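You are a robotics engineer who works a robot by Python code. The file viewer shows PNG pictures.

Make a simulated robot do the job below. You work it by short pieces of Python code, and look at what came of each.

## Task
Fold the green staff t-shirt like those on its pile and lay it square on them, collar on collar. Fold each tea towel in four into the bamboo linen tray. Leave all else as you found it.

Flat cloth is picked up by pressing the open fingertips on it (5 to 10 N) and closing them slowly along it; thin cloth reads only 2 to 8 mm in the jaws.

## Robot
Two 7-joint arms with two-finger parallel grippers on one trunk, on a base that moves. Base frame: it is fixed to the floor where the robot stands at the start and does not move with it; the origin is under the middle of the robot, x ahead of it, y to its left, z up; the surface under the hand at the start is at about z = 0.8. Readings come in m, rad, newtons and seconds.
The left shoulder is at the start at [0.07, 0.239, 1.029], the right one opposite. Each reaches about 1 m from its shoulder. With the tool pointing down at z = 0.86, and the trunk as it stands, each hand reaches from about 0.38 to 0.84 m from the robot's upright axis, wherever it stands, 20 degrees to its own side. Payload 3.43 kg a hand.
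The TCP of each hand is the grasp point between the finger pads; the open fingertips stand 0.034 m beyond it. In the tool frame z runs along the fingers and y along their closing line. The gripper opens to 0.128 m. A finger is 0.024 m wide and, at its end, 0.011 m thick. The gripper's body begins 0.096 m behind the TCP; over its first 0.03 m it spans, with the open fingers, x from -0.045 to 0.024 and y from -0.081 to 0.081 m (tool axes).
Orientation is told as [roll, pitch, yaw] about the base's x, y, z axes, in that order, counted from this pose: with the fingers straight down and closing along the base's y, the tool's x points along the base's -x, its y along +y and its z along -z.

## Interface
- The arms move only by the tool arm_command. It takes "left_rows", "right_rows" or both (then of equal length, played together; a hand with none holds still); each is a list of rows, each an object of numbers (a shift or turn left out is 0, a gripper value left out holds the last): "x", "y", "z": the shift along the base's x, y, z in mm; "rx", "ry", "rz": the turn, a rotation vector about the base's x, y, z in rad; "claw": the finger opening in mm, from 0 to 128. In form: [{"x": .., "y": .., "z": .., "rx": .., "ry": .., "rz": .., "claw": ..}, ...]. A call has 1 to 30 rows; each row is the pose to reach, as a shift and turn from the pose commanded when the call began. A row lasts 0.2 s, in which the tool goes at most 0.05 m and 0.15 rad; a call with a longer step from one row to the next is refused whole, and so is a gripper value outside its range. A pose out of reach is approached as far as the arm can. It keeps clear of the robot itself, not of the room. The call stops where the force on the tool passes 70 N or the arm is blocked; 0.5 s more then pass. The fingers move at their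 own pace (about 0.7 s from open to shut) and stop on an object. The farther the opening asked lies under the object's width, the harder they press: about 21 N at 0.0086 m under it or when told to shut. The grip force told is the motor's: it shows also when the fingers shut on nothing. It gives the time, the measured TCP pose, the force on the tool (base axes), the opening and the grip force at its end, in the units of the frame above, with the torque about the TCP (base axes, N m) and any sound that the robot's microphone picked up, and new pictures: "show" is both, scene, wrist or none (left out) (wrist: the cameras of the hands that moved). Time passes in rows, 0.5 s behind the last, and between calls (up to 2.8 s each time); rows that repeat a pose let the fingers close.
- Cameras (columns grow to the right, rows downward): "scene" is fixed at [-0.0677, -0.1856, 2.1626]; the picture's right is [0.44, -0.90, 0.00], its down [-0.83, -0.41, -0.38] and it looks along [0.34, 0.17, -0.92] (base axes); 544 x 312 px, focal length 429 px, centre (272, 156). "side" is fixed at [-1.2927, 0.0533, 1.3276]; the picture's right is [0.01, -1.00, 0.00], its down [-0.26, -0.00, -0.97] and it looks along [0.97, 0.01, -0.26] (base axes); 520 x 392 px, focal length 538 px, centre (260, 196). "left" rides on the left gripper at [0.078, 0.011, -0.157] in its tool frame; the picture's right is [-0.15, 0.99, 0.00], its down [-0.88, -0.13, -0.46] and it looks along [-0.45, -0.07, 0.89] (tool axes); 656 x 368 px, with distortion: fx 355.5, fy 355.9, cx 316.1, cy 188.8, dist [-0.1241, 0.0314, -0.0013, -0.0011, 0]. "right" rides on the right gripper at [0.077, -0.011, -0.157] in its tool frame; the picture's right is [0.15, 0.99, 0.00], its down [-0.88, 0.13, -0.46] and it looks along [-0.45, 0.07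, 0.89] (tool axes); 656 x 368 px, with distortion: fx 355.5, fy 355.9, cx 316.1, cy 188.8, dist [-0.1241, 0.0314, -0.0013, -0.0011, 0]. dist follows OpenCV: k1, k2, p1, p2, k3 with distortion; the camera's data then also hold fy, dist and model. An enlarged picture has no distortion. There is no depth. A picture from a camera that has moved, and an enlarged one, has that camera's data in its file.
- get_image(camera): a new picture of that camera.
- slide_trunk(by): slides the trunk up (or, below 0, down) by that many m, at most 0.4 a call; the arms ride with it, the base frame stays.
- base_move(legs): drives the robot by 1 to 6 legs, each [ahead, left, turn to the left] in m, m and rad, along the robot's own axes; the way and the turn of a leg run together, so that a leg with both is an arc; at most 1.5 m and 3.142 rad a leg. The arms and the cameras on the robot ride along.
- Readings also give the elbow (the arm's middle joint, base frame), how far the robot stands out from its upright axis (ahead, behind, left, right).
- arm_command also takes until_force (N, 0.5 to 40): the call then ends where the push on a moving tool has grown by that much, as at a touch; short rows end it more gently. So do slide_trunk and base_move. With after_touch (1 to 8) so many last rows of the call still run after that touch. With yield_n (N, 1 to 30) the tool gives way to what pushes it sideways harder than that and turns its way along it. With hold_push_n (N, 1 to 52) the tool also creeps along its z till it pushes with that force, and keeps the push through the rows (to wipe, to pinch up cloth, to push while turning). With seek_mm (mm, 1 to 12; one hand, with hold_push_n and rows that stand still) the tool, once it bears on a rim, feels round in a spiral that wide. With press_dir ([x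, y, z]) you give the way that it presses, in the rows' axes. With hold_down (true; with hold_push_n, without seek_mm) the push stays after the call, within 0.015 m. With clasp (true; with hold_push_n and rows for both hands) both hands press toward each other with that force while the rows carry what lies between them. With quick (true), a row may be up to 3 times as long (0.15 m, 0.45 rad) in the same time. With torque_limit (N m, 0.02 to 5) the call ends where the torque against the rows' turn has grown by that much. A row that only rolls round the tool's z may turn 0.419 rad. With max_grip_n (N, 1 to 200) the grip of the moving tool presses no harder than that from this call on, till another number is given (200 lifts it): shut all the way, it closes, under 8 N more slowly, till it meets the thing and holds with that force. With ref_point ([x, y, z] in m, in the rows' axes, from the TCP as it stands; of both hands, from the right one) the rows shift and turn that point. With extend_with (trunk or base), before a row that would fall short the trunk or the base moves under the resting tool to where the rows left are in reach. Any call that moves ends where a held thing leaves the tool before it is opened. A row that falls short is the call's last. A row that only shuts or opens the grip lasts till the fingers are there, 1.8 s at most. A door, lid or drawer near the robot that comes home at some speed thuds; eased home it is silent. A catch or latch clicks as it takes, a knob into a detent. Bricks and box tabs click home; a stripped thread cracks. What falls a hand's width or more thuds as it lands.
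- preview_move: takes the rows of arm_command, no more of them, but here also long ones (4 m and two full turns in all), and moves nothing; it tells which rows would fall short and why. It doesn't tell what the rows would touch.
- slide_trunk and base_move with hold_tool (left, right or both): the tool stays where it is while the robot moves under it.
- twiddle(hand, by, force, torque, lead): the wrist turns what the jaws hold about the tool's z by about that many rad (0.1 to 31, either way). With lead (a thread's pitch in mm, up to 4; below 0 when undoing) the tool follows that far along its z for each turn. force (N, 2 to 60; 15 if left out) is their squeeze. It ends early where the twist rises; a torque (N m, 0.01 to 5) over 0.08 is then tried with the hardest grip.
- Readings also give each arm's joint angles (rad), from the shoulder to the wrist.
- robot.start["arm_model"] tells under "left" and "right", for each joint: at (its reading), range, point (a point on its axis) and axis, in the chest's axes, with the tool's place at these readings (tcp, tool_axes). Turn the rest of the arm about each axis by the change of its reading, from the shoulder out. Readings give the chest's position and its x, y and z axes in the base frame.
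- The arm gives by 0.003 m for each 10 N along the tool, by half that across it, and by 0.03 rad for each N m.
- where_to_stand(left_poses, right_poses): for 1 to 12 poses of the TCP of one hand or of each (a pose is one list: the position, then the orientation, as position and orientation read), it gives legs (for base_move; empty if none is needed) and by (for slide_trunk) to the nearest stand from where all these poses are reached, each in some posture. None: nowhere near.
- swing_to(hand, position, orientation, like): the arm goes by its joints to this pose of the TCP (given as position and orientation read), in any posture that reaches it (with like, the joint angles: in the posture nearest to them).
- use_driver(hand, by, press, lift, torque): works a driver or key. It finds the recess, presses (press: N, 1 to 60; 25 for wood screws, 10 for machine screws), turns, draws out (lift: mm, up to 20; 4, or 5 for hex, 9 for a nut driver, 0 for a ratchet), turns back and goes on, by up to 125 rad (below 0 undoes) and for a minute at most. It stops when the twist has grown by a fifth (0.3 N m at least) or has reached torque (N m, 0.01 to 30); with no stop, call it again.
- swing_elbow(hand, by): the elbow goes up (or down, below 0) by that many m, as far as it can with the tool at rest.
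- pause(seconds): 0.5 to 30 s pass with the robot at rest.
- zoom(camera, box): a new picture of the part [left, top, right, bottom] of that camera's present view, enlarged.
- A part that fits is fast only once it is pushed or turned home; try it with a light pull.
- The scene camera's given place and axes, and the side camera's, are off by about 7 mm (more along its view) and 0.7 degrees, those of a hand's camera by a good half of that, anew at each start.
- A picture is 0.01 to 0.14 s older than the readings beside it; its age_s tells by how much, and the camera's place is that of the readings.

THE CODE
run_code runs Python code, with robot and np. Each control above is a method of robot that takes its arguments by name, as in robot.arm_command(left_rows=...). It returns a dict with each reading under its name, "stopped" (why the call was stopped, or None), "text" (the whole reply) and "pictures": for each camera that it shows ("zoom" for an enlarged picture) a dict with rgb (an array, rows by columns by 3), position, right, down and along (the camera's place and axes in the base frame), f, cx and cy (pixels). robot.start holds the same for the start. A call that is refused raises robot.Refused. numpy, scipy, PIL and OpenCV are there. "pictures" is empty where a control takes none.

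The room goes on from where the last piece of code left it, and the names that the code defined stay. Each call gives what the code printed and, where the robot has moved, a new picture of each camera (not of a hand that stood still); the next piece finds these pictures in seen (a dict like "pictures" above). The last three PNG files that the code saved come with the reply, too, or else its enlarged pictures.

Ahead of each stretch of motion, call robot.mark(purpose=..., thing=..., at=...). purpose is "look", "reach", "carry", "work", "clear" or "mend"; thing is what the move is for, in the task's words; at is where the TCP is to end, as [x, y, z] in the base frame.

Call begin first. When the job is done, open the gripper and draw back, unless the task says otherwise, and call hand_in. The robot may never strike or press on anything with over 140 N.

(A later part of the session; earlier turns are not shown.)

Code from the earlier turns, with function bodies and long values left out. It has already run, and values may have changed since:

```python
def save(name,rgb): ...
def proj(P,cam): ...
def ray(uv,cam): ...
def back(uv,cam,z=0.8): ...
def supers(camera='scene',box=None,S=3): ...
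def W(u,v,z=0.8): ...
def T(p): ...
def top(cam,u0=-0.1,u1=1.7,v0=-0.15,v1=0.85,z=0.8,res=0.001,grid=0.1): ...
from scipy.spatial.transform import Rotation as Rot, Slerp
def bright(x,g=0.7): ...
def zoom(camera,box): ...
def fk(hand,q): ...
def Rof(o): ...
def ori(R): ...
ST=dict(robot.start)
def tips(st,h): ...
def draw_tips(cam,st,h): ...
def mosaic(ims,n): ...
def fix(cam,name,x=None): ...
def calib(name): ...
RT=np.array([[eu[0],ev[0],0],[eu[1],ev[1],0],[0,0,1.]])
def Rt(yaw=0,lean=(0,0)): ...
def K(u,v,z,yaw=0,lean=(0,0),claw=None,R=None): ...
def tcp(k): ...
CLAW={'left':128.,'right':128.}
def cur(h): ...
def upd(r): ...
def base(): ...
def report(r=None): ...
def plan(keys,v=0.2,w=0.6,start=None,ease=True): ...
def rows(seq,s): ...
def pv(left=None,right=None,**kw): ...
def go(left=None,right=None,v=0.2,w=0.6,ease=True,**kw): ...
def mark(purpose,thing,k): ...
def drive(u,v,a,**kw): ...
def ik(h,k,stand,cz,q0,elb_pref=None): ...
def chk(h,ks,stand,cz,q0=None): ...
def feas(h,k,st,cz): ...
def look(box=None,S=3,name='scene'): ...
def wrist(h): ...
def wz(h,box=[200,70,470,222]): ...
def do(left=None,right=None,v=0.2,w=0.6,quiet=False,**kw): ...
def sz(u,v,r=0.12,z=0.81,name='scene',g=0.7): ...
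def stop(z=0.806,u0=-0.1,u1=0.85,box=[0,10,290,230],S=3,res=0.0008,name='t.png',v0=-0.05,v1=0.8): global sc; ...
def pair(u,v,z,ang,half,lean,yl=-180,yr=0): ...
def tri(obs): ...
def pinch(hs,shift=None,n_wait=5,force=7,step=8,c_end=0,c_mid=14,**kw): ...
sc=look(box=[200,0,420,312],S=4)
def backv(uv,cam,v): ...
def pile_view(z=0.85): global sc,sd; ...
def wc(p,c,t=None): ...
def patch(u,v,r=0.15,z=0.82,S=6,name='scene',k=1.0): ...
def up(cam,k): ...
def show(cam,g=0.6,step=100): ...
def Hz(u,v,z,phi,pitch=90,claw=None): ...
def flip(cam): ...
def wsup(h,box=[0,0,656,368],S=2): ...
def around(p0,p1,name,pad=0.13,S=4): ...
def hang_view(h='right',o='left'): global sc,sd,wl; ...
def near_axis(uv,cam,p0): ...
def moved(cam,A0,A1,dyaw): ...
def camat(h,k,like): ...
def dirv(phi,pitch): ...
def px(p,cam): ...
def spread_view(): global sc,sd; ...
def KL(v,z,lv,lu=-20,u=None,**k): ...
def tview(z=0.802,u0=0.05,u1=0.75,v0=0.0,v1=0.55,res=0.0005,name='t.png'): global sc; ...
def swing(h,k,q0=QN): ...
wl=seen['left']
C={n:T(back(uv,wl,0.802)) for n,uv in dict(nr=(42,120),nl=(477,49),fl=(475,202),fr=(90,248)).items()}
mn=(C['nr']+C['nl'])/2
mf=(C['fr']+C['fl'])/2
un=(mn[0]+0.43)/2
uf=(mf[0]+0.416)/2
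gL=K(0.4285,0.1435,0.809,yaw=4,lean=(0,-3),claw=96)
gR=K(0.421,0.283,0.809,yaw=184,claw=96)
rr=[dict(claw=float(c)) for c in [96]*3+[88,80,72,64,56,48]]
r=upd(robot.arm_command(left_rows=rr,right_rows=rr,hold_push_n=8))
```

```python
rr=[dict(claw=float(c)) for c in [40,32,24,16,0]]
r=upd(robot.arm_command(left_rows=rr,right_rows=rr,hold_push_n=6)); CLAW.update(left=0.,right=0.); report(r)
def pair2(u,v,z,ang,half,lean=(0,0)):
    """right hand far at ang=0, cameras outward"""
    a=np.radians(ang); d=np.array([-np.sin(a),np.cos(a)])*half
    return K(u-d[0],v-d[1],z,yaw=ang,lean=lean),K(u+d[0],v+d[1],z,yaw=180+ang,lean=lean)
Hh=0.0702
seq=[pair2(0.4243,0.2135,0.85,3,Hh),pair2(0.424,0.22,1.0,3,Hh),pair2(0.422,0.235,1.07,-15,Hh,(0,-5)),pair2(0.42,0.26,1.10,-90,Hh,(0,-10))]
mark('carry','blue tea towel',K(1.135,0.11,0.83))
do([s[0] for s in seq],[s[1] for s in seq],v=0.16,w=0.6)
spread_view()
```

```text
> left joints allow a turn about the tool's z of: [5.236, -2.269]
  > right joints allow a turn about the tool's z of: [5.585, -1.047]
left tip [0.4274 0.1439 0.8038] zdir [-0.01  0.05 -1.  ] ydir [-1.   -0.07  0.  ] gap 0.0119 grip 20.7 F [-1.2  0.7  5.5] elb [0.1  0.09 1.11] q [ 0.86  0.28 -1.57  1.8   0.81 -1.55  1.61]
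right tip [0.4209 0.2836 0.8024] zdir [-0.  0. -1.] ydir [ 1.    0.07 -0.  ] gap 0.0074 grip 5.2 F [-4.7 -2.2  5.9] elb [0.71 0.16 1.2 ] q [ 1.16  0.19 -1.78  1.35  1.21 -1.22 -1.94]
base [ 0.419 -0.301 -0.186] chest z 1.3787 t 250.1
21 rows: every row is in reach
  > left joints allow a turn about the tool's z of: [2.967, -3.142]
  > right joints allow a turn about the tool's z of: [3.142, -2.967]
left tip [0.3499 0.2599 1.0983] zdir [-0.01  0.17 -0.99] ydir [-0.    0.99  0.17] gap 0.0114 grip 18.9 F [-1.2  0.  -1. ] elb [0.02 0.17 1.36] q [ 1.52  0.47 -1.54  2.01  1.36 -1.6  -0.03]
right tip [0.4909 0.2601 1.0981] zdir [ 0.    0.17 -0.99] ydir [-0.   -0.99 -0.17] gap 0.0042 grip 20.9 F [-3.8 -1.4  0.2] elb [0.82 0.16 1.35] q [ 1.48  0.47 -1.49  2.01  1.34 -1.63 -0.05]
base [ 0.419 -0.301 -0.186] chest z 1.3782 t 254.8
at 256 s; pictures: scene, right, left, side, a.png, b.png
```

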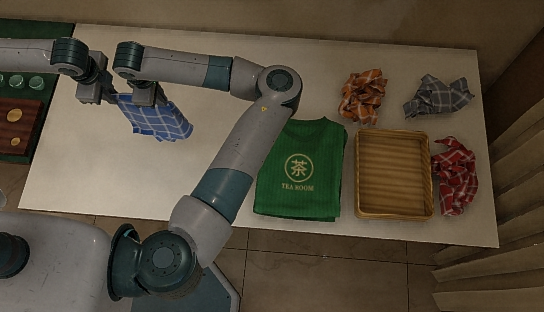

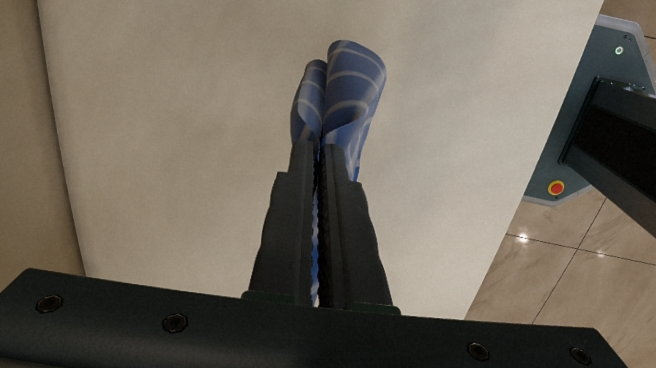

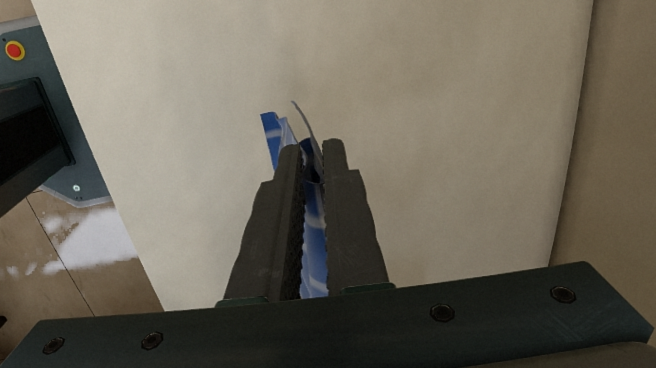

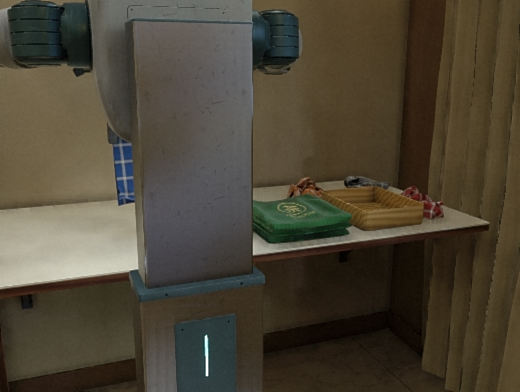

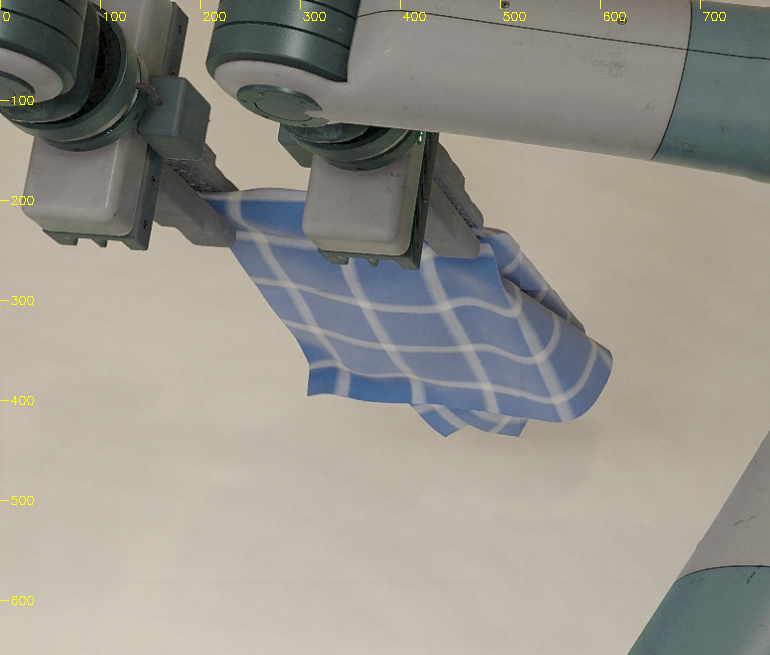

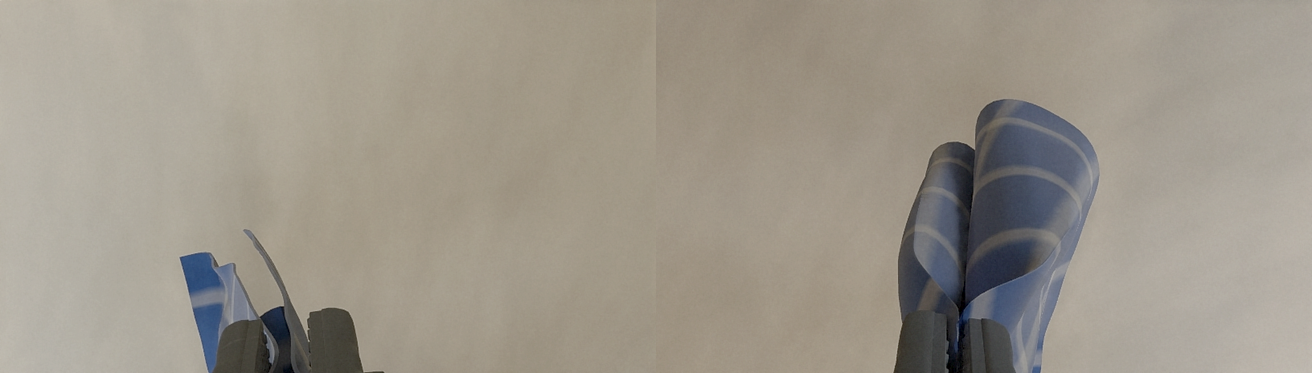

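```python
a=show(zoom('left',[230,80,400,176])); b=show(zoom('left',[230,140,400,310])); c=show(zoom('side',[90,130,170,215])); d=show(up(patch(0.43,0.26,0.14,z=0.98),1.0))
save('a.png',mosaic([a,b,c,d],2))
```

```text
at 256 s; pictures: a.png
```

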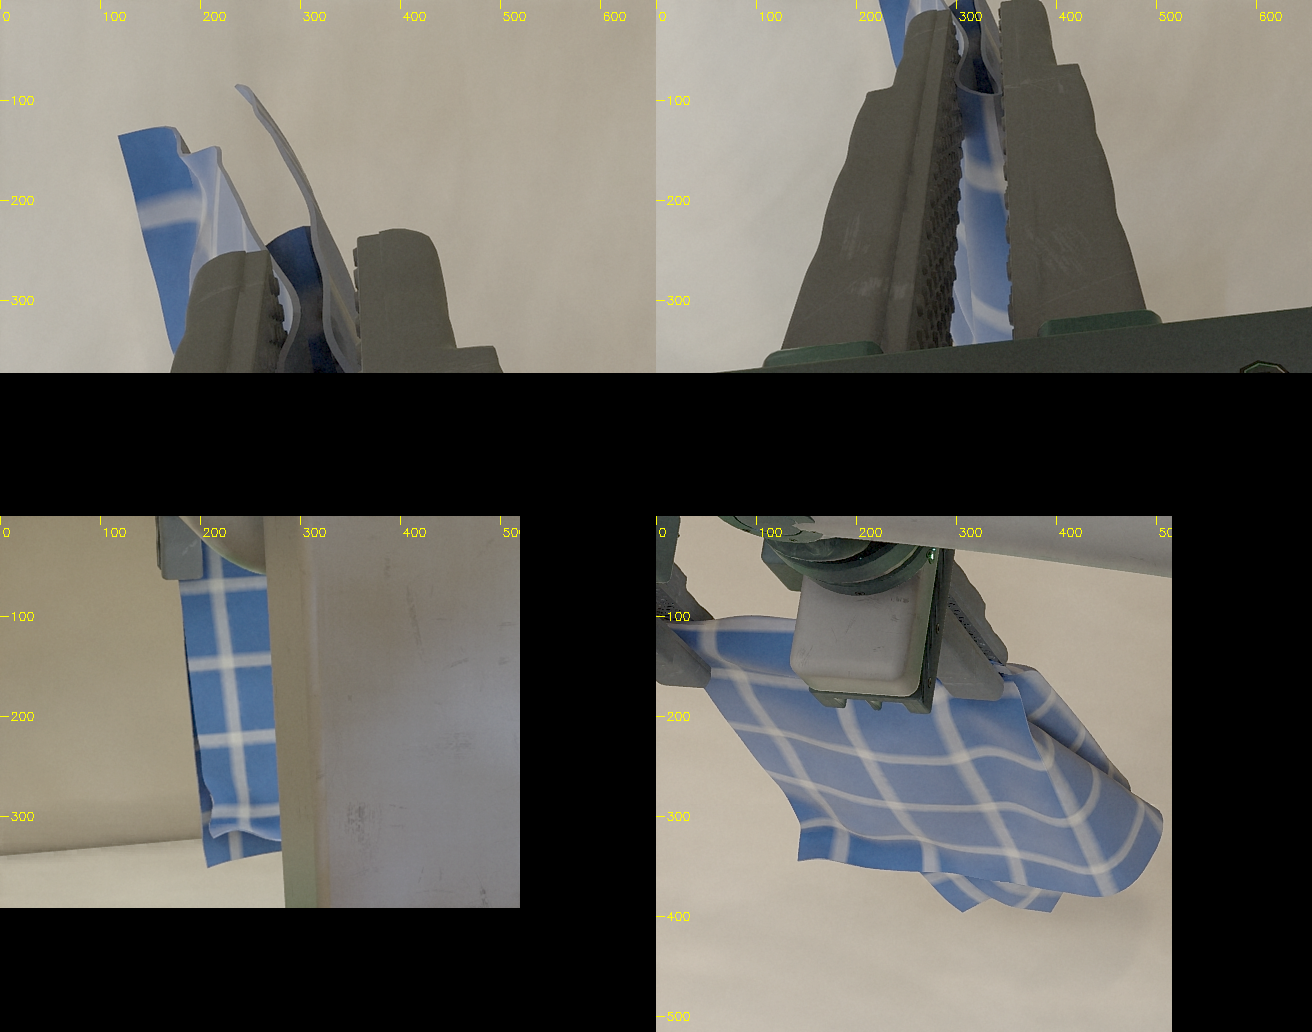

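```python
c=T(cur('left')['p'])
L=[K(*c,yaw=-90,lean=(0,-10),claw=36)|{'t':0.4},K(0.30,0.25,1.125,yaw=-85,lean=(-3,-20),claw=40),K(0.30,0.20,1.08,yaw=-50,lean=(-15,-62),claw=44),Hz(0.37,0.19,1.04,75,105,claw=44)]
Rr=[K(0.491,0.26,1.098,yaw=90,lean=(0,-10))|{'t':0.4},K(0.50,0.28,1.14,yaw=90,lean=(0,-10)),K(0.47,0.36,1.29,yaw=90,lean=(0,-14)),K(0.44,0.39,1.37,yaw=90,lean=(0,-16))]
mark('mend','blue tea towel',L[-1])
do(L,Rr,v=0.18,w=0.6)
hang_view(); hang_view()
```

```text
21 rows: left hand would fall short: row 8, 9, 10, 11, 12, 13, 14, 15, 16, 17, 18, 19, 20, 21 (row 8: joint 4 at its end (1 is at the shoulder); short by 0.008 m and 0.07 rad; another posture of the arm reaches the last pose; with extend_with the robot looks for a place from which the rows are in reach)
Traceback (most recent call last):
  File "code66", line 6, in <module>
    do(L,Rr,v=0.18,w=0.6)
    ~~^^^^^^^^^^^^^^^^^^^
  File "code18", line 4, in do
    if 'fall short' in t: raise RuntimeError('not in reach')
                          ^^^^^^^^^^^^^^^^^^^^^^^^^^^^^^^^^^
RuntimeError: not in reach
at 256 s; pictures: scene, side
```

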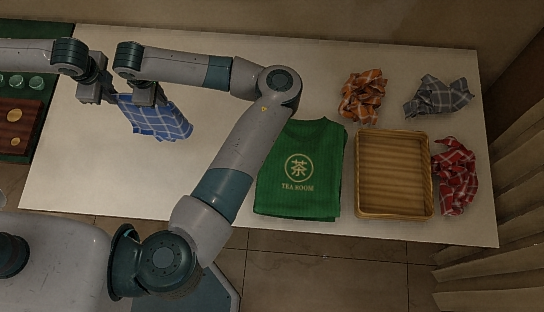

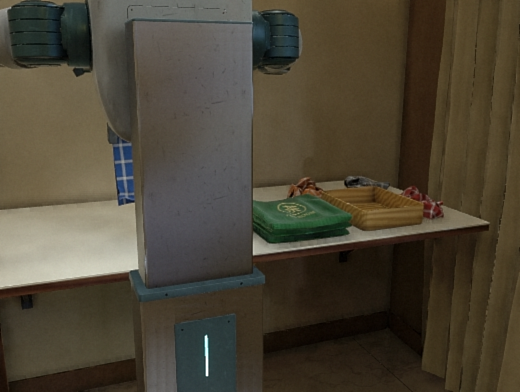

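```python
def wd(h,k):
    bu,bv,a=base(); s=np.array([bu+(-0.239 if h=='left' else 0.239),bv+0.07,ST['chest position'][2]]); return round(float(np.linalg.norm(T(k['p']-0.27*k['R'][:,2])-s)),3)
L=[K(*c,yaw=-90,lean=(0,-10),claw=36)|{'t':0.4},K(0.30,0.265,1.11,yaw=-86,lean=(-3,-14),claw=40),K(0.29,0.29,0.99,yaw=-50,lean=(-18,-55),claw=44),Hz(0.36,0.23,1.02,72,103,claw=44)]
Rr=[K(0.491,0.26,1.098,yaw=90,lean=(0,-10))|{'t':0.4},K(0.50,0.28,1.14,yaw=90,lean=(0,-10)),K(0.48,0.38,1.29,yaw=90,lean=(0,-16)),K(0.44,0.42,1.36,yaw=90,lean=(0,-20))]
print([wd('left',k) for k in L])
mark('mend','blue tea towel',L[-1])
do(L,Rr,v=0.18,w=0.6)
hang_view(); hang_view()
```

```text
[0.475, 0.443, 0.392, 0.479]
21 rows: every row is in reach
  > left joints allow a turn about the tool's z of: [4.887, -1.047]
  > right joints allow a turn about the tool's z of: [3.491, -2.443]
left tip [0.3599 0.2296 1.0204] zdir [0.3  0.92 0.23] ydir [-0.95  0.31 -0.  ] gap 0.0434 grip 0.0 F [-2.8 -1.3 -0.3] elb [-0.04 -0.13  1.02] q [ 0.26  0.6  -1.31  1.99 -1.51 -1.03  1.84]
right tip [0.4407 0.4187 1.3591] zdir [ 0.    0.34 -0.94] ydir [ 0.   -0.94 -0.34] gap 0.0042 grip 21.0 F [-3.9 -2.  -0.1] elb [0.73 0.18 1.5 ] q [ 1.84  0.22 -1.35  1.36  1.45 -1.75 -0.46]
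base [ 0.419 -0.301 -0.186] chest z 1.379 t 261.3
at 263 s; pictures: scene, right, left, side, a.png
```

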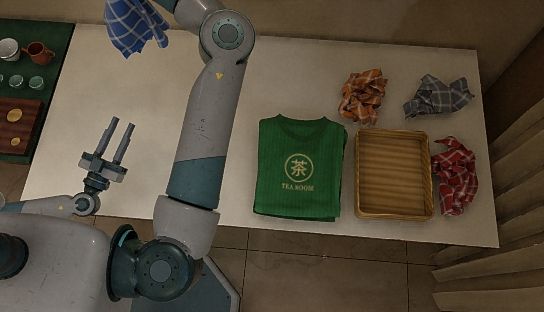

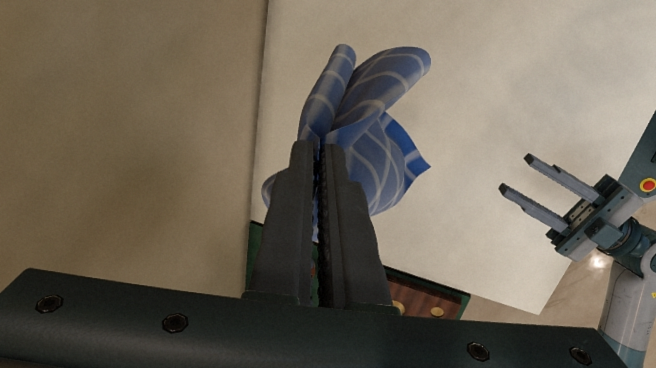

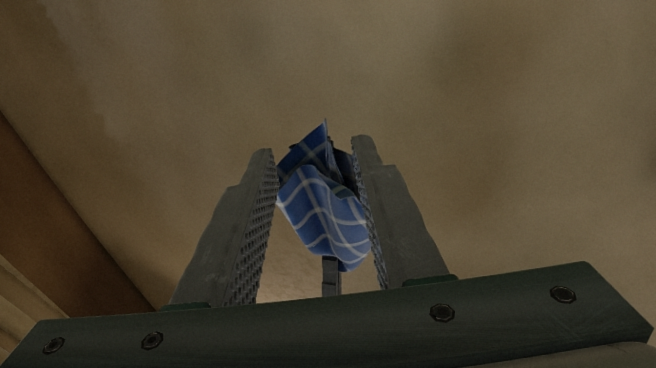

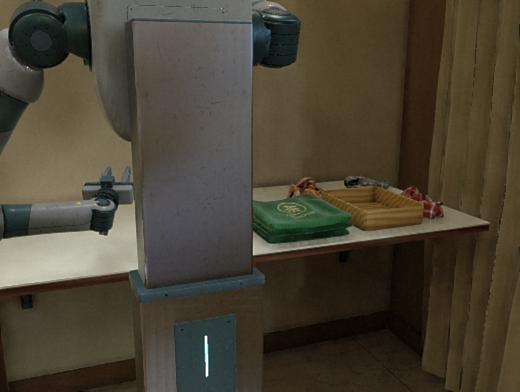

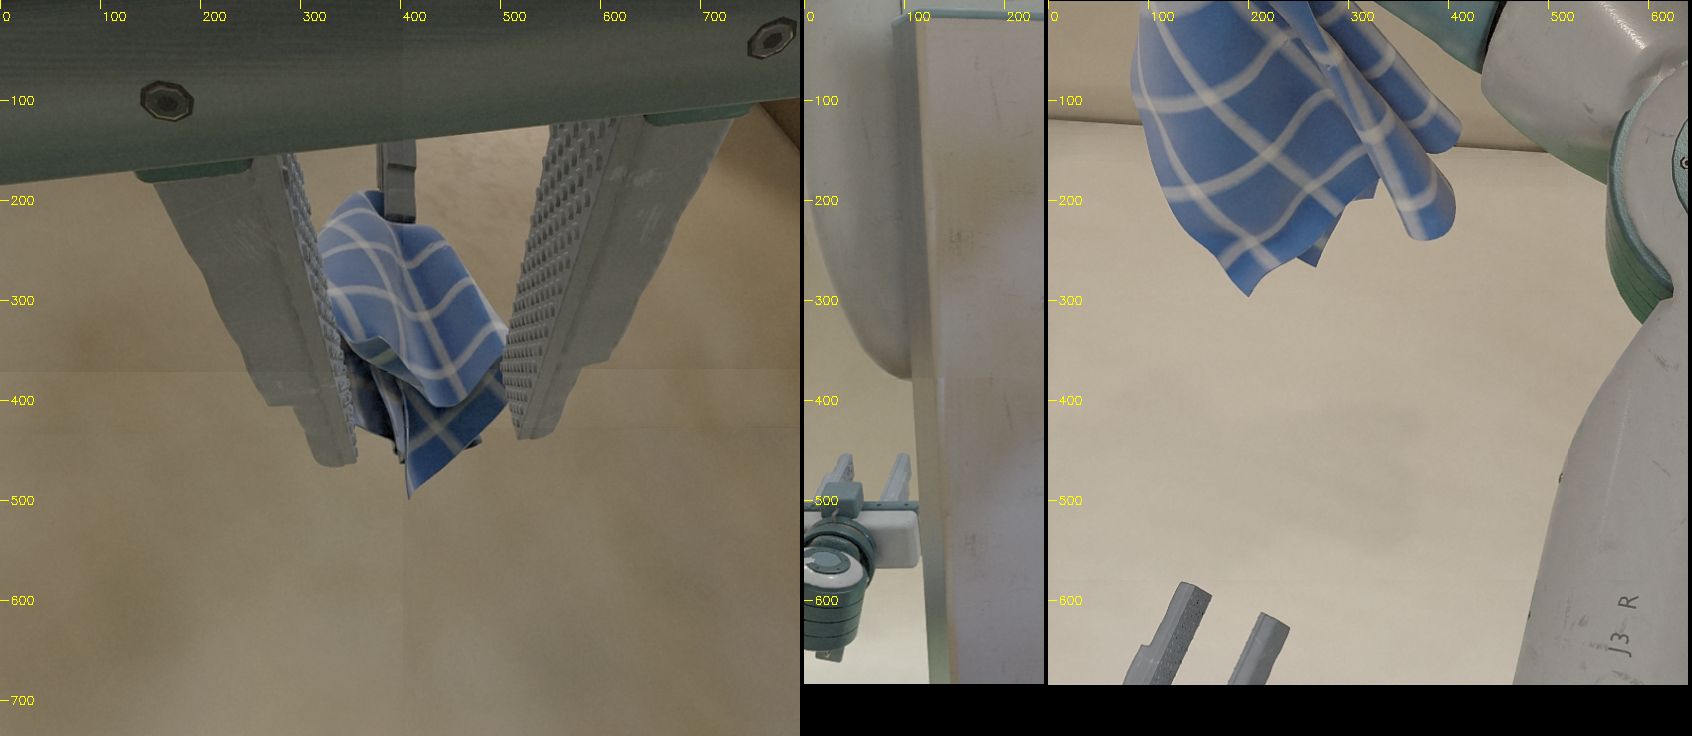

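```python
wr=wrist('right')
p,e=tri([((409,499),wl),((200,296),sc),((431,168),wr)]); print(T(p).round(3),e); Cp=p
def wzp(h,p,w=60,fl=False):
    b=wrist(h); c=proj(p,b)[0]; hh=w*368/656
    l=np.clip(c[0]-w,0,656-2*w); t=np.clip(c[1]-hh,0,368-2*hh); Z=zoom(h,[l,t,l+2*w,t+2*hh]); return flip(Z) if fl else Z
q=p+[0,0,0.025]
Za=wzp('left',q,65,True); Zb=wzp('right',q,70); Zc=sz(*T(q)[:2],r=0.11,z=q[2])
save('a.png',mosaic([show(Za),show(Zb),show(Zc)],2)); print(px(p,Za),px(p,Zb),px(p,Zc))
```

```text
[0.377 0.367 1.099] [array([-47.2, -43.3]), array([21.1, 41.3]), array([-13.7, -14.8])]
(np.int64(336), np.int64(282)) (np.int64(330), np.int64(163)) (np.int64(293), np.int64(198))
at 263 s; pictures: a.png
```

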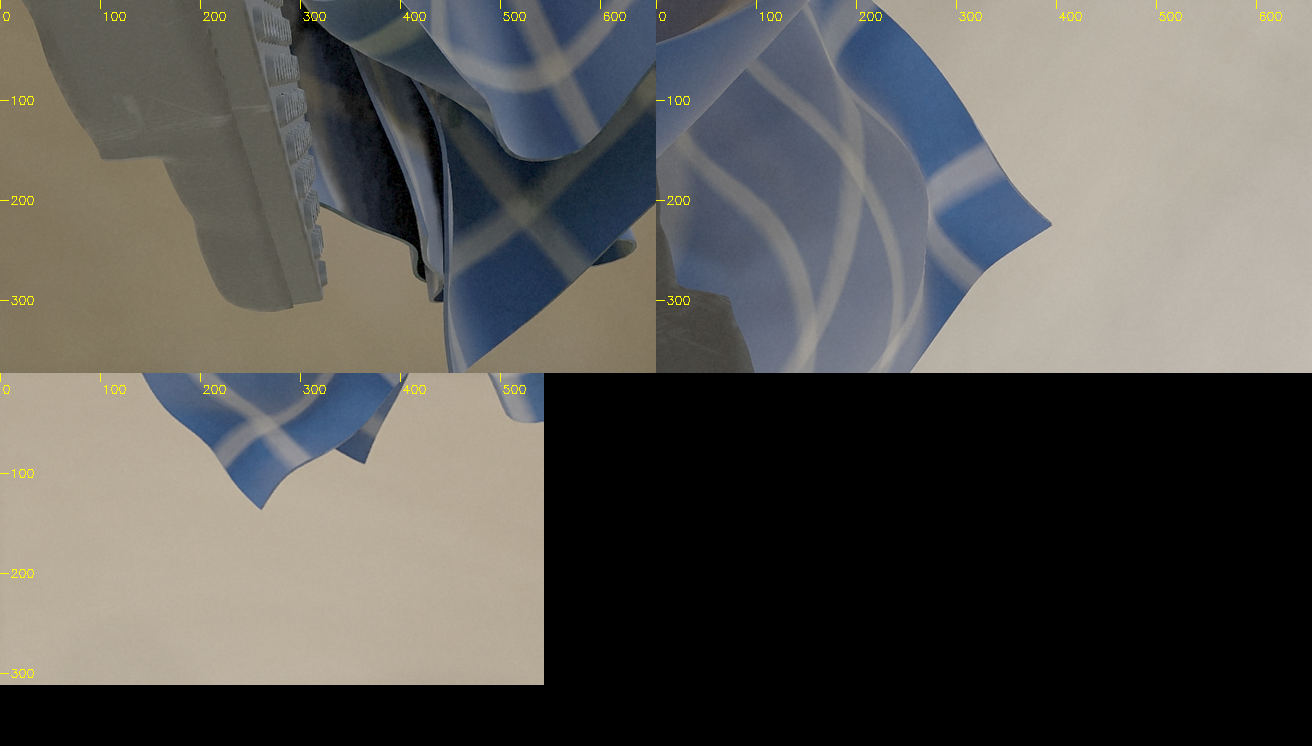

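```python
for n,o in [('near',[((380,337),wl),((200,296),sc),((431,168),wr)]),('low',[((409,499),wl),((268,266),sc)]),('near-cross',[((262,53),Zc),((262,205),Zb)]),('near e1',[((218,85),Zc),((315,272),Zb)]),('near e2',[((308,88),Zc),((333,152),Zb)])]:
    p,e=tri(o); print(n,T(p).round(3),e)
Za=flip(zoom('left',[255,105,385,215])); save('a.png',mosaic([show(Za),show(flip(zoom('left',[265,160,385,230])))],2))
```

```text
near [0.389 0.349 1.166] [array([-1. , -1.2]), array([-2.6,  0.7]), array([-0.4, -2.1])]
low [0.406 0.412 1.105] [array([-14.1,  -5.5]), array([14.4,  5.2])]
near-cross [0.387 0.379 1.175] [array([ 0.1, -0.1]), array([ 0.2, -0.2])]
near e1 [0.375 0.362 1.177] [array([ 0.1, -0.1]), array([ 0.2, -0. ])]
near e2 [0.404 0.367 1.172] [array([-3.7, -0.4]), array([ 0.7, -5.8])]
at 263 s; pictures: a.png
```

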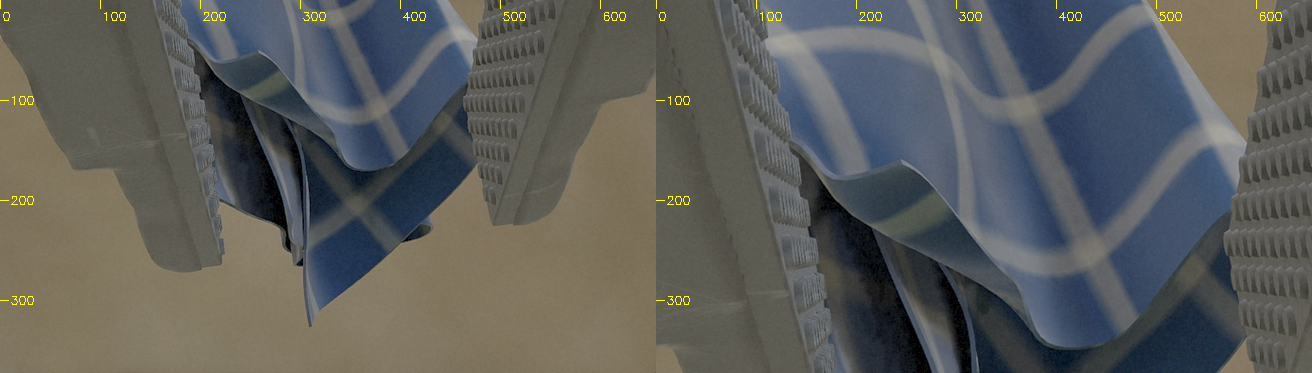

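```python
g=K(0.388,0.372,1.173,yaw=-90,lean=(0,-103),claw=30)
mark('mend','blue tea towel',g)
do([K(0.385,0.30,1.145,yaw=-90,lean=(0,-103),claw=30),K(0.388,0.335,1.164,yaw=-90,lean=(0,-103),claw=30)],None,v=0.15,w=0.65)
Za=zoom('left',[230,80,400,176]); save('a.png',mosaic([show(Za),show(sz(0.388,0.36,r=0.11,z=1.17))],2)); print(px(W(0.389,0.349,1.166),Za))
```

```text
16 rows: every row is in reach
  > left joints allow a turn about the tool's z of: [3.142, -3.665]
left tip [0.3892 0.335  1.1637] zdir [-0.    0.97  0.23] ydir [-0.   -0.23  0.97] gap 0.0314 grip 0.1 F [-4.   0.5 -0.8] elb [ 0.07 -0.    1.03] q [ 0.56  0.34 -1.25  2.06 -1.09 -1.36 -0.25]
right tip [0.4412 0.419  1.3596] zdir [ 0.    0.34 -0.94] ydir [ 0.   -0.94 -0.34] gap 0.0042 grip 21.2 F [-4.1 -2.4 -0.2] elb [0.73 0.18 1.5 ] q [ 1.85  0.22 -1.35  1.36  1.45 -1.75 -0.46]
base [ 0.419 -0.301 -0.186] chest z 1.3784 t 266.5
(np.int64(328), np.int64(272))
at 266 s; pictures: scene, left, side, a.png
```

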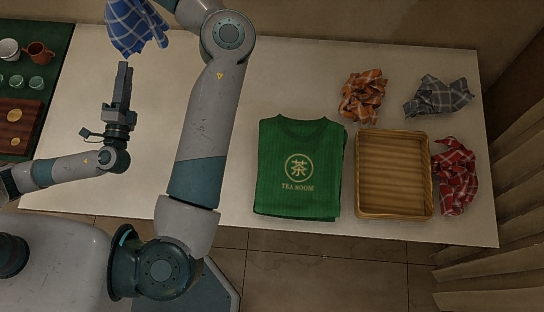

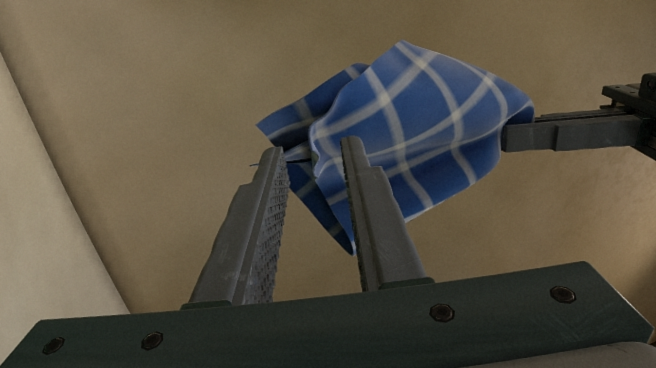

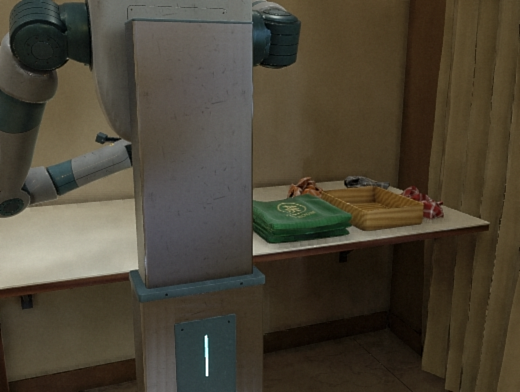

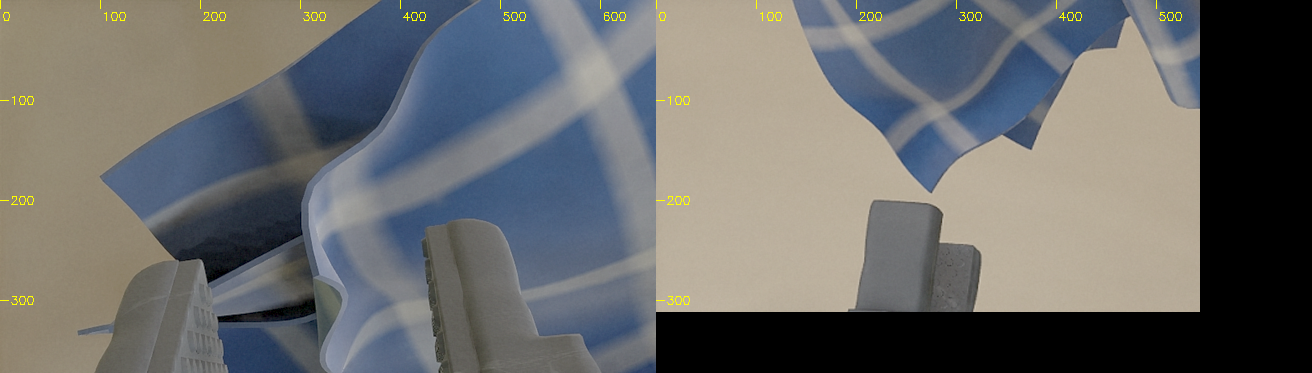

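```python
g=K(0.3885,0.3735,1.173,yaw=-90,lean=(0,-103),claw=28)
do([g,g|{'c':0,'t':0.6},g|{'c':0,'t':0.2}],None,v=0.08)
assert 0.001<ST['left_finger_gap']<0.006
g0=g|{'c':0}
Rr=[K(0.441,0.419,1.36,yaw=90,lean=(0,-20),claw=30)|{'t':0.4},K(0.50,0.41,1.39,yaw=90,lean=(0,-20),claw=36),K(0.62,0.37,1.28,yaw=85,lean=(4,-22),claw=40),K(0.61,0.32,1.04,yaw=55,lean=(15,-50),claw=44),Hz(0.50,0.23,1.03,108,100,claw=44)]
L=[g0|{'t':0.4},K(0.385,0.375,1.19,yaw=-90,lean=(0,-98)),K(0.385,0.39,1.27,yaw=-90,lean=(0,-72)),K(0.395,0.41,1.39,yaw=-90,lean=(0,-45)),K(0.41,0.42,1.46,yaw=-90,lean=(0,-28))]
print([wd('right',k) for k in Rr],[wd('left',k) for k in L])
mark('mend','blue tea towel',L[-1])
do(L,Rr,v=0.2,w=0.62)
hang_view('left','right'); hang_view('left','right')
```

```text
8 rows: every row is in reach
  > left joints allow a turn about the tool's z of: [3.491, -3.665]
left tip [0.3878 0.3739 1.1732] zdir [-0.    0.97  0.23] ydir [ 0.01 -0.23  0.97] gap 0.0024 grip 3.1 F [-3.8  0.9 -0.6] elb [0.07 0.02 1.05] q [ 0.62  0.34 -1.22  2.   -1.02 -1.32 -0.23]
right tip [0.4412 0.4192 1.3595] zdir [ 0.    0.34 -0.94] ydir [ 0.   -0.94 -0.34] gap 0.0042 grip 21.0 F [-3.9 -2.3 -0.4] elb [0.73 0.18 1.5 ] q [ 1.85  0.22 -1.35  1.36  1.45 -1.75 -0.46]
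base [ 0.419 -0.301 -0.186] chest z 1.3788 t 278.5
[0.642, 0.629, 0.522, 0.387, 0.453] [0.48, 0.456, 0.418, 0.538, 0.655]
27 rows: every row is in reach
  > left joints allow a turn about the tool's z of: [2.443, -3.491]
  > right joints allow a turn about the tool's z of: [1.222, -4.712]
left tip [0.41   0.4195 1.46  ] zdir [ 0.    0.47 -0.88] ydir [-0.    0.88  0.47] gap 0.0022 grip 3.0 F [-2.1  1.  -1.2] elb [0.14 0.17 1.53] q [ 1.9   0.16 -1.16  1.31  1.3  -1.88 -0.5 ]
right tip [0.4996 0.2306 1.0301] zdir [-0.3   0.94  0.17] ydir [-0.95 -0.31  0.  ] gap 0.0432 grip 0.2 F [ 2.4 -1.4 -3.7] elb [ 0.88 -0.18  1.01] q [ 0.1   0.61 -1.06  2.08 -1.43 -0.83  1.72]
base [ 0.419 -0.301 -0.186] chest z 1.3781 t 285.3
at 289 s; pictures: scene, right, left, side, a.png
```

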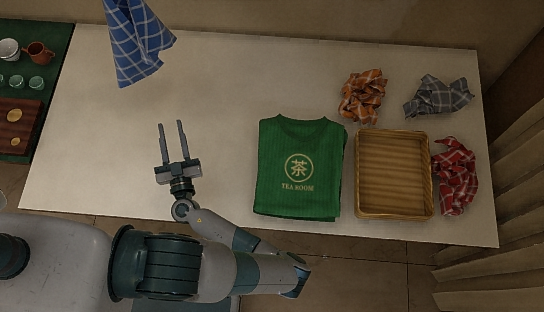

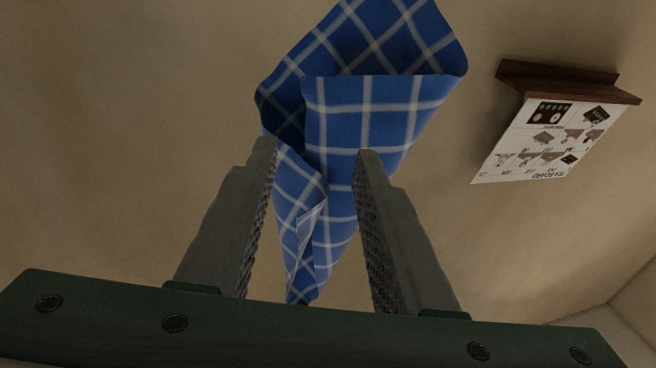

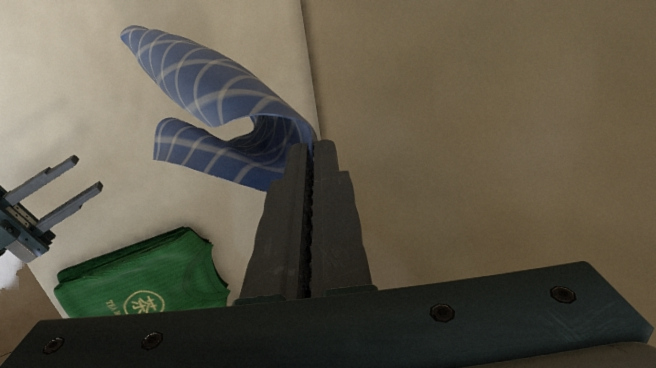

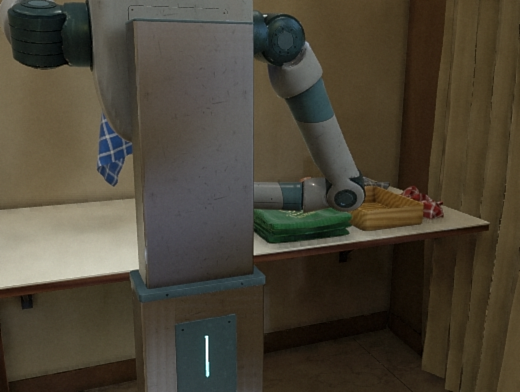

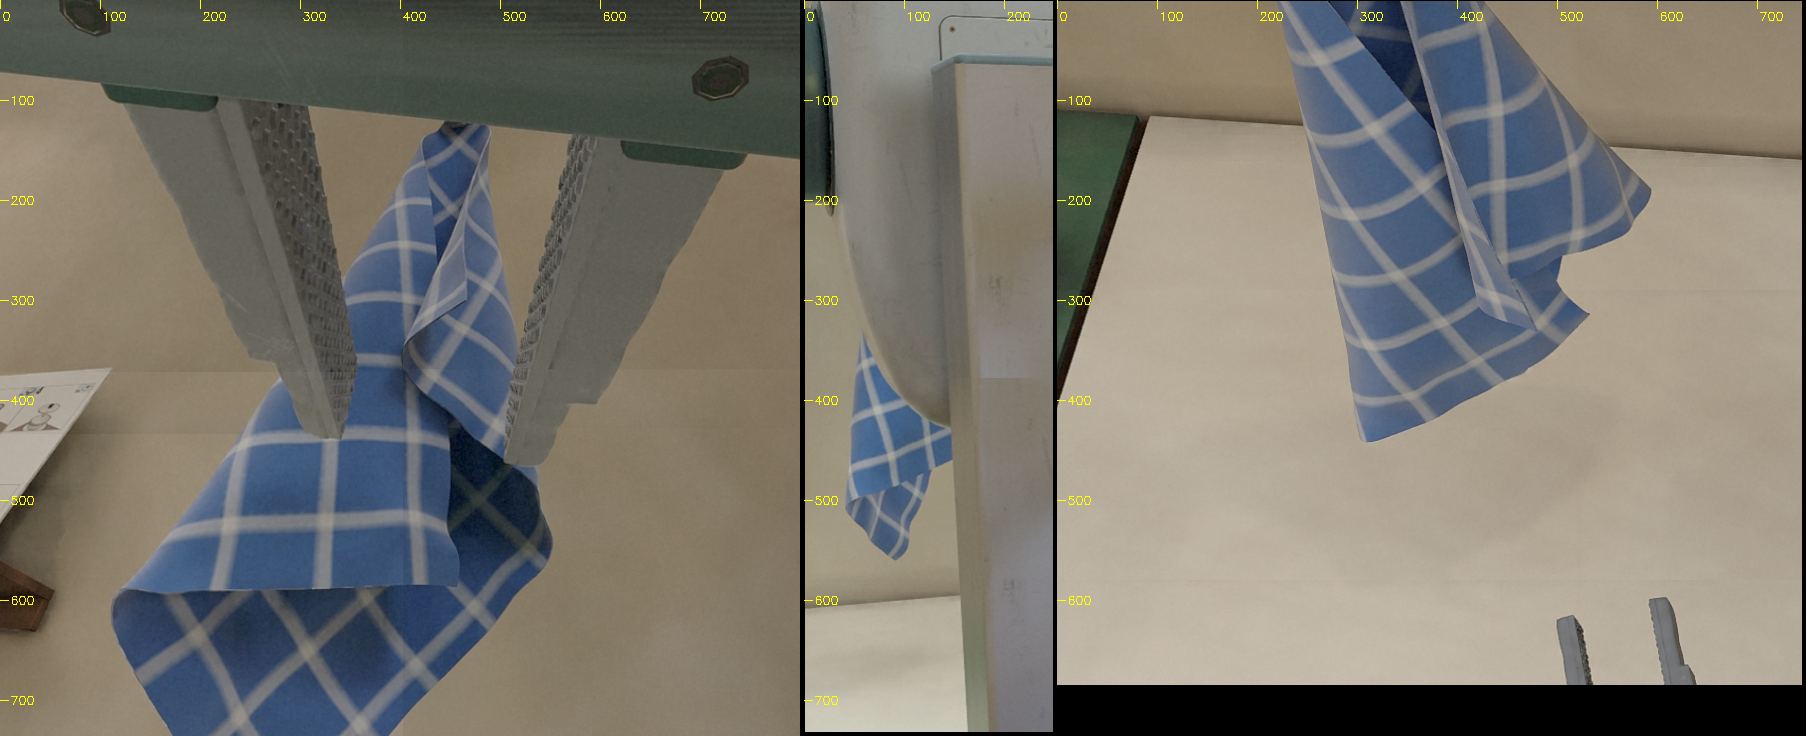

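```python
A1=cur('left')['p']; wo=wrist('left')
for n,o in [('B',[((466,298),wl),((420,308),sc)]),('B?',[((466,298),wl),((478,330),sc)]),('Bbend',[((408,340),wl),((478,330),sc)]),('Bbend?',[((408,340),wl),((420,308),sc)]),('D',[((458,584),wl),((532,313),sc)]),('bulge',[((112,600),wl),((310,440),sc)]),('B-own',[((466,298),wl),((154,159),wo)]),('D-own',[((458,584),wl),((154,159),wo)])]:
    p,e=tri(o); print(n,T(p).round(3),np.linalg.norm(p-A1).round(3),e)
```

```text
B [0.454 0.337 1.185] 0.29 [array([-22.8,  -6.7]), array([24. , -5.7])]
B? [0.47  0.33  1.171] 0.308 [array([0.3, 0. ]), array([-0.2, -0. ])]
Bbend [0.451 0.34  1.148] 0.324 [array([22. ,  5.9]), array([-20.6,   6.2])]
Bbend? [0.432 0.349 1.162] 0.308 [array([-1.7, -0.6]), array([ 1.8, -0.6])]
D [0.456 0.422 1.053] 0.41 [array([-0.7, -0.2]), array([ 0.7, -0.2])]
bulge [0.316 0.344 1.01 ] 0.466 [array([6.3, 1.5]), array([-3.9,  2.4])]
B-own [0.469 0.331 1.172] 0.307 [array([-1.9,  0.4]), array([0.3, 0.7])]
D-own [0.499 0.326 1.02 ] 0.459 [array([34.5, -5.8]), array([-4.2, -7.1])]
at 289 s; pictures: none, as the robot has not moved
```

```python
def turnk(k,deg,shift=(0,0,0)):
    R=Rot.from_euler('z',deg,degrees=True).as_matrix(); return dict(p=k['p']+RT@np.array(shift,float),R=R@k['R'],c=None)
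def turnp(p,A,deg,shift=(0,0,0)): return A+Rot.from_euler('z',deg,degrees=True).as_matrix()@(p-A)+RT@np.array(shift,float)
Bp=T(turnp(W(0.470,0.330,1.171),A1,-30)); print(Bp)
pre=Bp+[0,0,0.012]-0.05*dirv(116,100)
mark('mend','blue tea towel',Hz(*Bp,116,100))
do([turnk(cur('left'),-15),turnk(cur('left'),-30)],[Hz(0.48,0.225,1.11,112,100),Hz(*pre,116,100,claw=40)],v=0.12,w=0.35)
def corner_view(h,p):
    global Za,Zs,Zo
    o='left' if h=='right' else 'right'
    for i in range(2): Za=wzp(h,p,90,True); Zs=sz(*T(p)[:2],r=0.11,z=p[2]); Zo=wzp(o,p,80)
    save('a.png',mosaic([show(Za),show(Zs),show(Zo)],3)); print(px(p,Za),px(p,Zs),px(p,Zo))
corner_view('right',W(*Bp))
```

```text
[0.41721743 0.31201326 1.171     ]
9 rows: every row is in reach
  > left joints allow a turn about the tool's z of: [1.92, -4.014]
  > right joints allow a turn about the tool's z of: [3.491, -5.061]
left tip [0.4094 0.4196 1.4603] zdir [ 0.23  0.4  -0.88] ydir [0.44 0.77 0.47] gap 0.0022 grip 3.3 F [-1.3  0.2 -1.5] elb [0.1  0.17 1.52] q [ 1.87  0.26 -1.13  1.33  1.47 -1.73 -1.02]
right tip [0.4382 0.267  1.1745] zdir [-0.43  0.88  0.18] ydir [-0.9  -0.44  0.01] gap 0.0402 grip 0.1 F [ 2.1 -0.6 -3.9] elb [ 0.86 -0.07  1.04] q [ 0.39  0.56 -1.08  2.33 -0.85 -0.86  1.26]
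base [ 0.419 -0.301 -0.186] chest z 1.3789 t 291.0
(np.int64(326), np.int64(180)) (np.int64(274), np.int64(162)) (np.int64(344), np.int64(193))
at 292 s; pictures: scene, right, left, side, a.png
```

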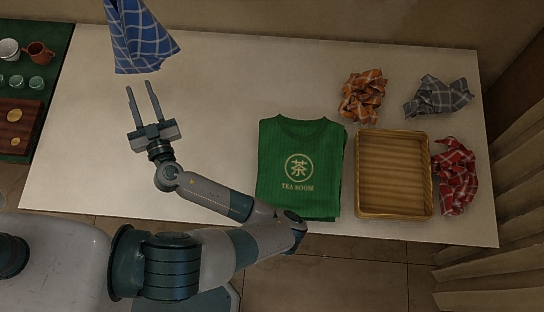

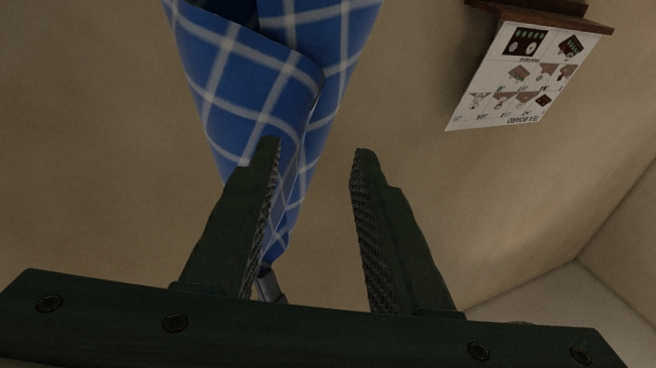

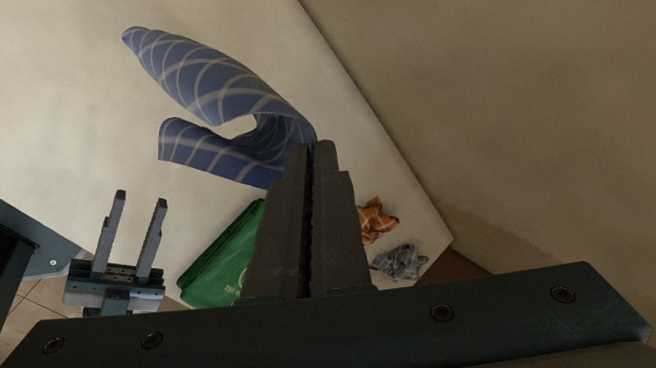

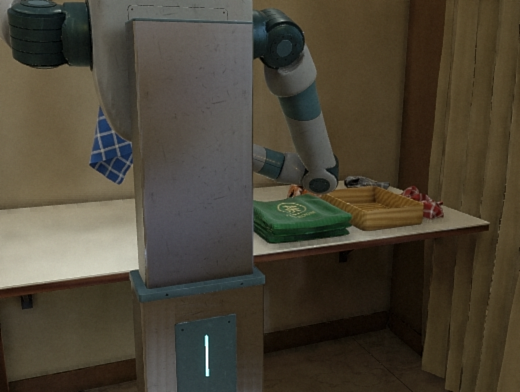

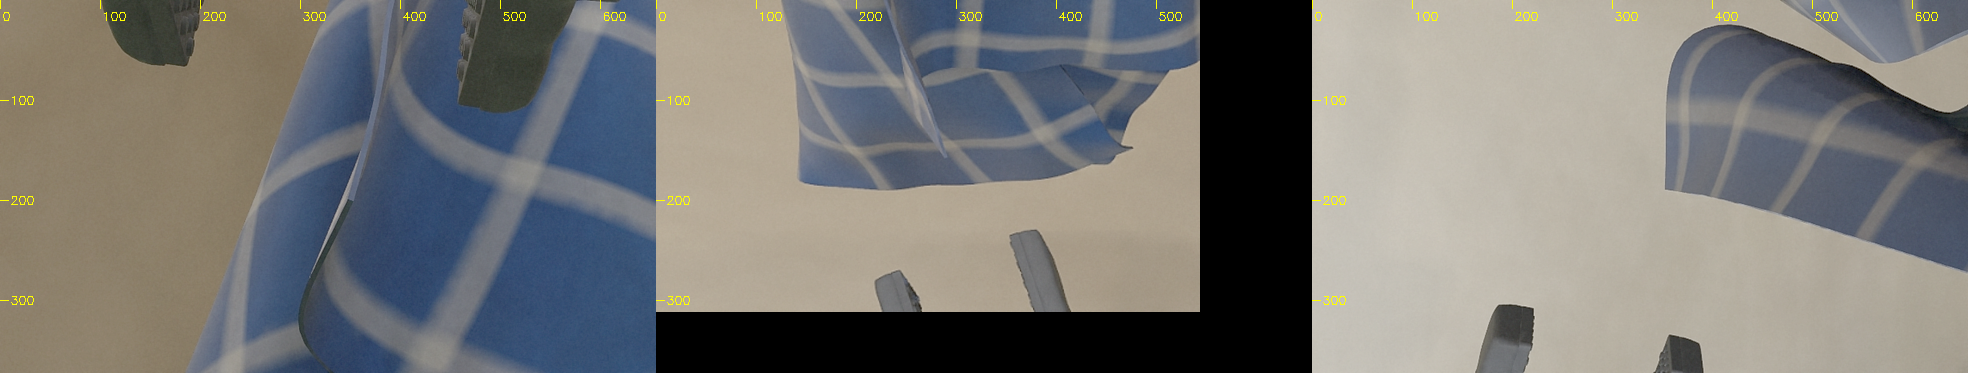

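```python
p,e=tri([((351,200),Za),((289,157),Zs),((353,189),Zo)]); Bp=T(p); print(Bp.round(4),e)
upd_=(T(cur('left')['p'])-Bp); upd_/=np.linalg.norm(upd_)
tip=Bp+0.021*dirv(121,78)+0.013*upd_; print(tip.round(4))
g=Hz(*tip,118,98,claw=38)
mark('mend','blue tea towel',g)
def shut(h,k,**kw):
    """reach k, then shut in one order"""
    pl=plan({h:[k]},v=0.08,ease=False); rr=rows(pl[h],cur(h)); rr.append(rr[-1].copy()); rr.append(rr[-1]|{'claw':0.})
    r=upd(robot.arm_command(**{h+'_rows':rr},**kw)); CLAW[h]=0.; return r
report(shut('right',g))
d0=np.linalg.norm(cur('left')['p']-cur('right')['p']); print(d0)
save('b.png',show(flip(zoom('right',[220,60,420,200]))))
```

```text
[0.4205 0.3154 1.1684] [array([-4.1, -0.4]), array([-2.4,  1.6]), array([6.4, 0.8])]
[0.4095 0.3374 1.1763]
  > right joints allow a turn about the tool's z of: [3.316, -5.411]
left tip [0.4092 0.42   1.4604] zdir [ 0.23  0.4  -0.88] ydir [0.44 0.77 0.47] gap 0.0022 grip 2.8 F [-1.6 -0.2 -0.8] elb [0.1  0.17 1.52] q [ 1.87  0.26 -1.13  1.32  1.47 -1.73 -1.02]
right tip [0.4093 0.3379 1.1756] zdir [-0.46  0.87  0.14] ydir [-0.88 -0.47 -0.  ] gap 0.0019 grip 21.0 F [ 2.  -1.1 -3.4] elb [ 0.84 -0.01  1.06] q [ 0.56  0.51 -1.09  2.16 -0.7  -0.8   1.26]
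base [ 0.419 -0.301 -0.186] chest z 1.3783 t 294.4
0.2963899704475187
at 295 s; pictures: scene, right, side, b.png
```

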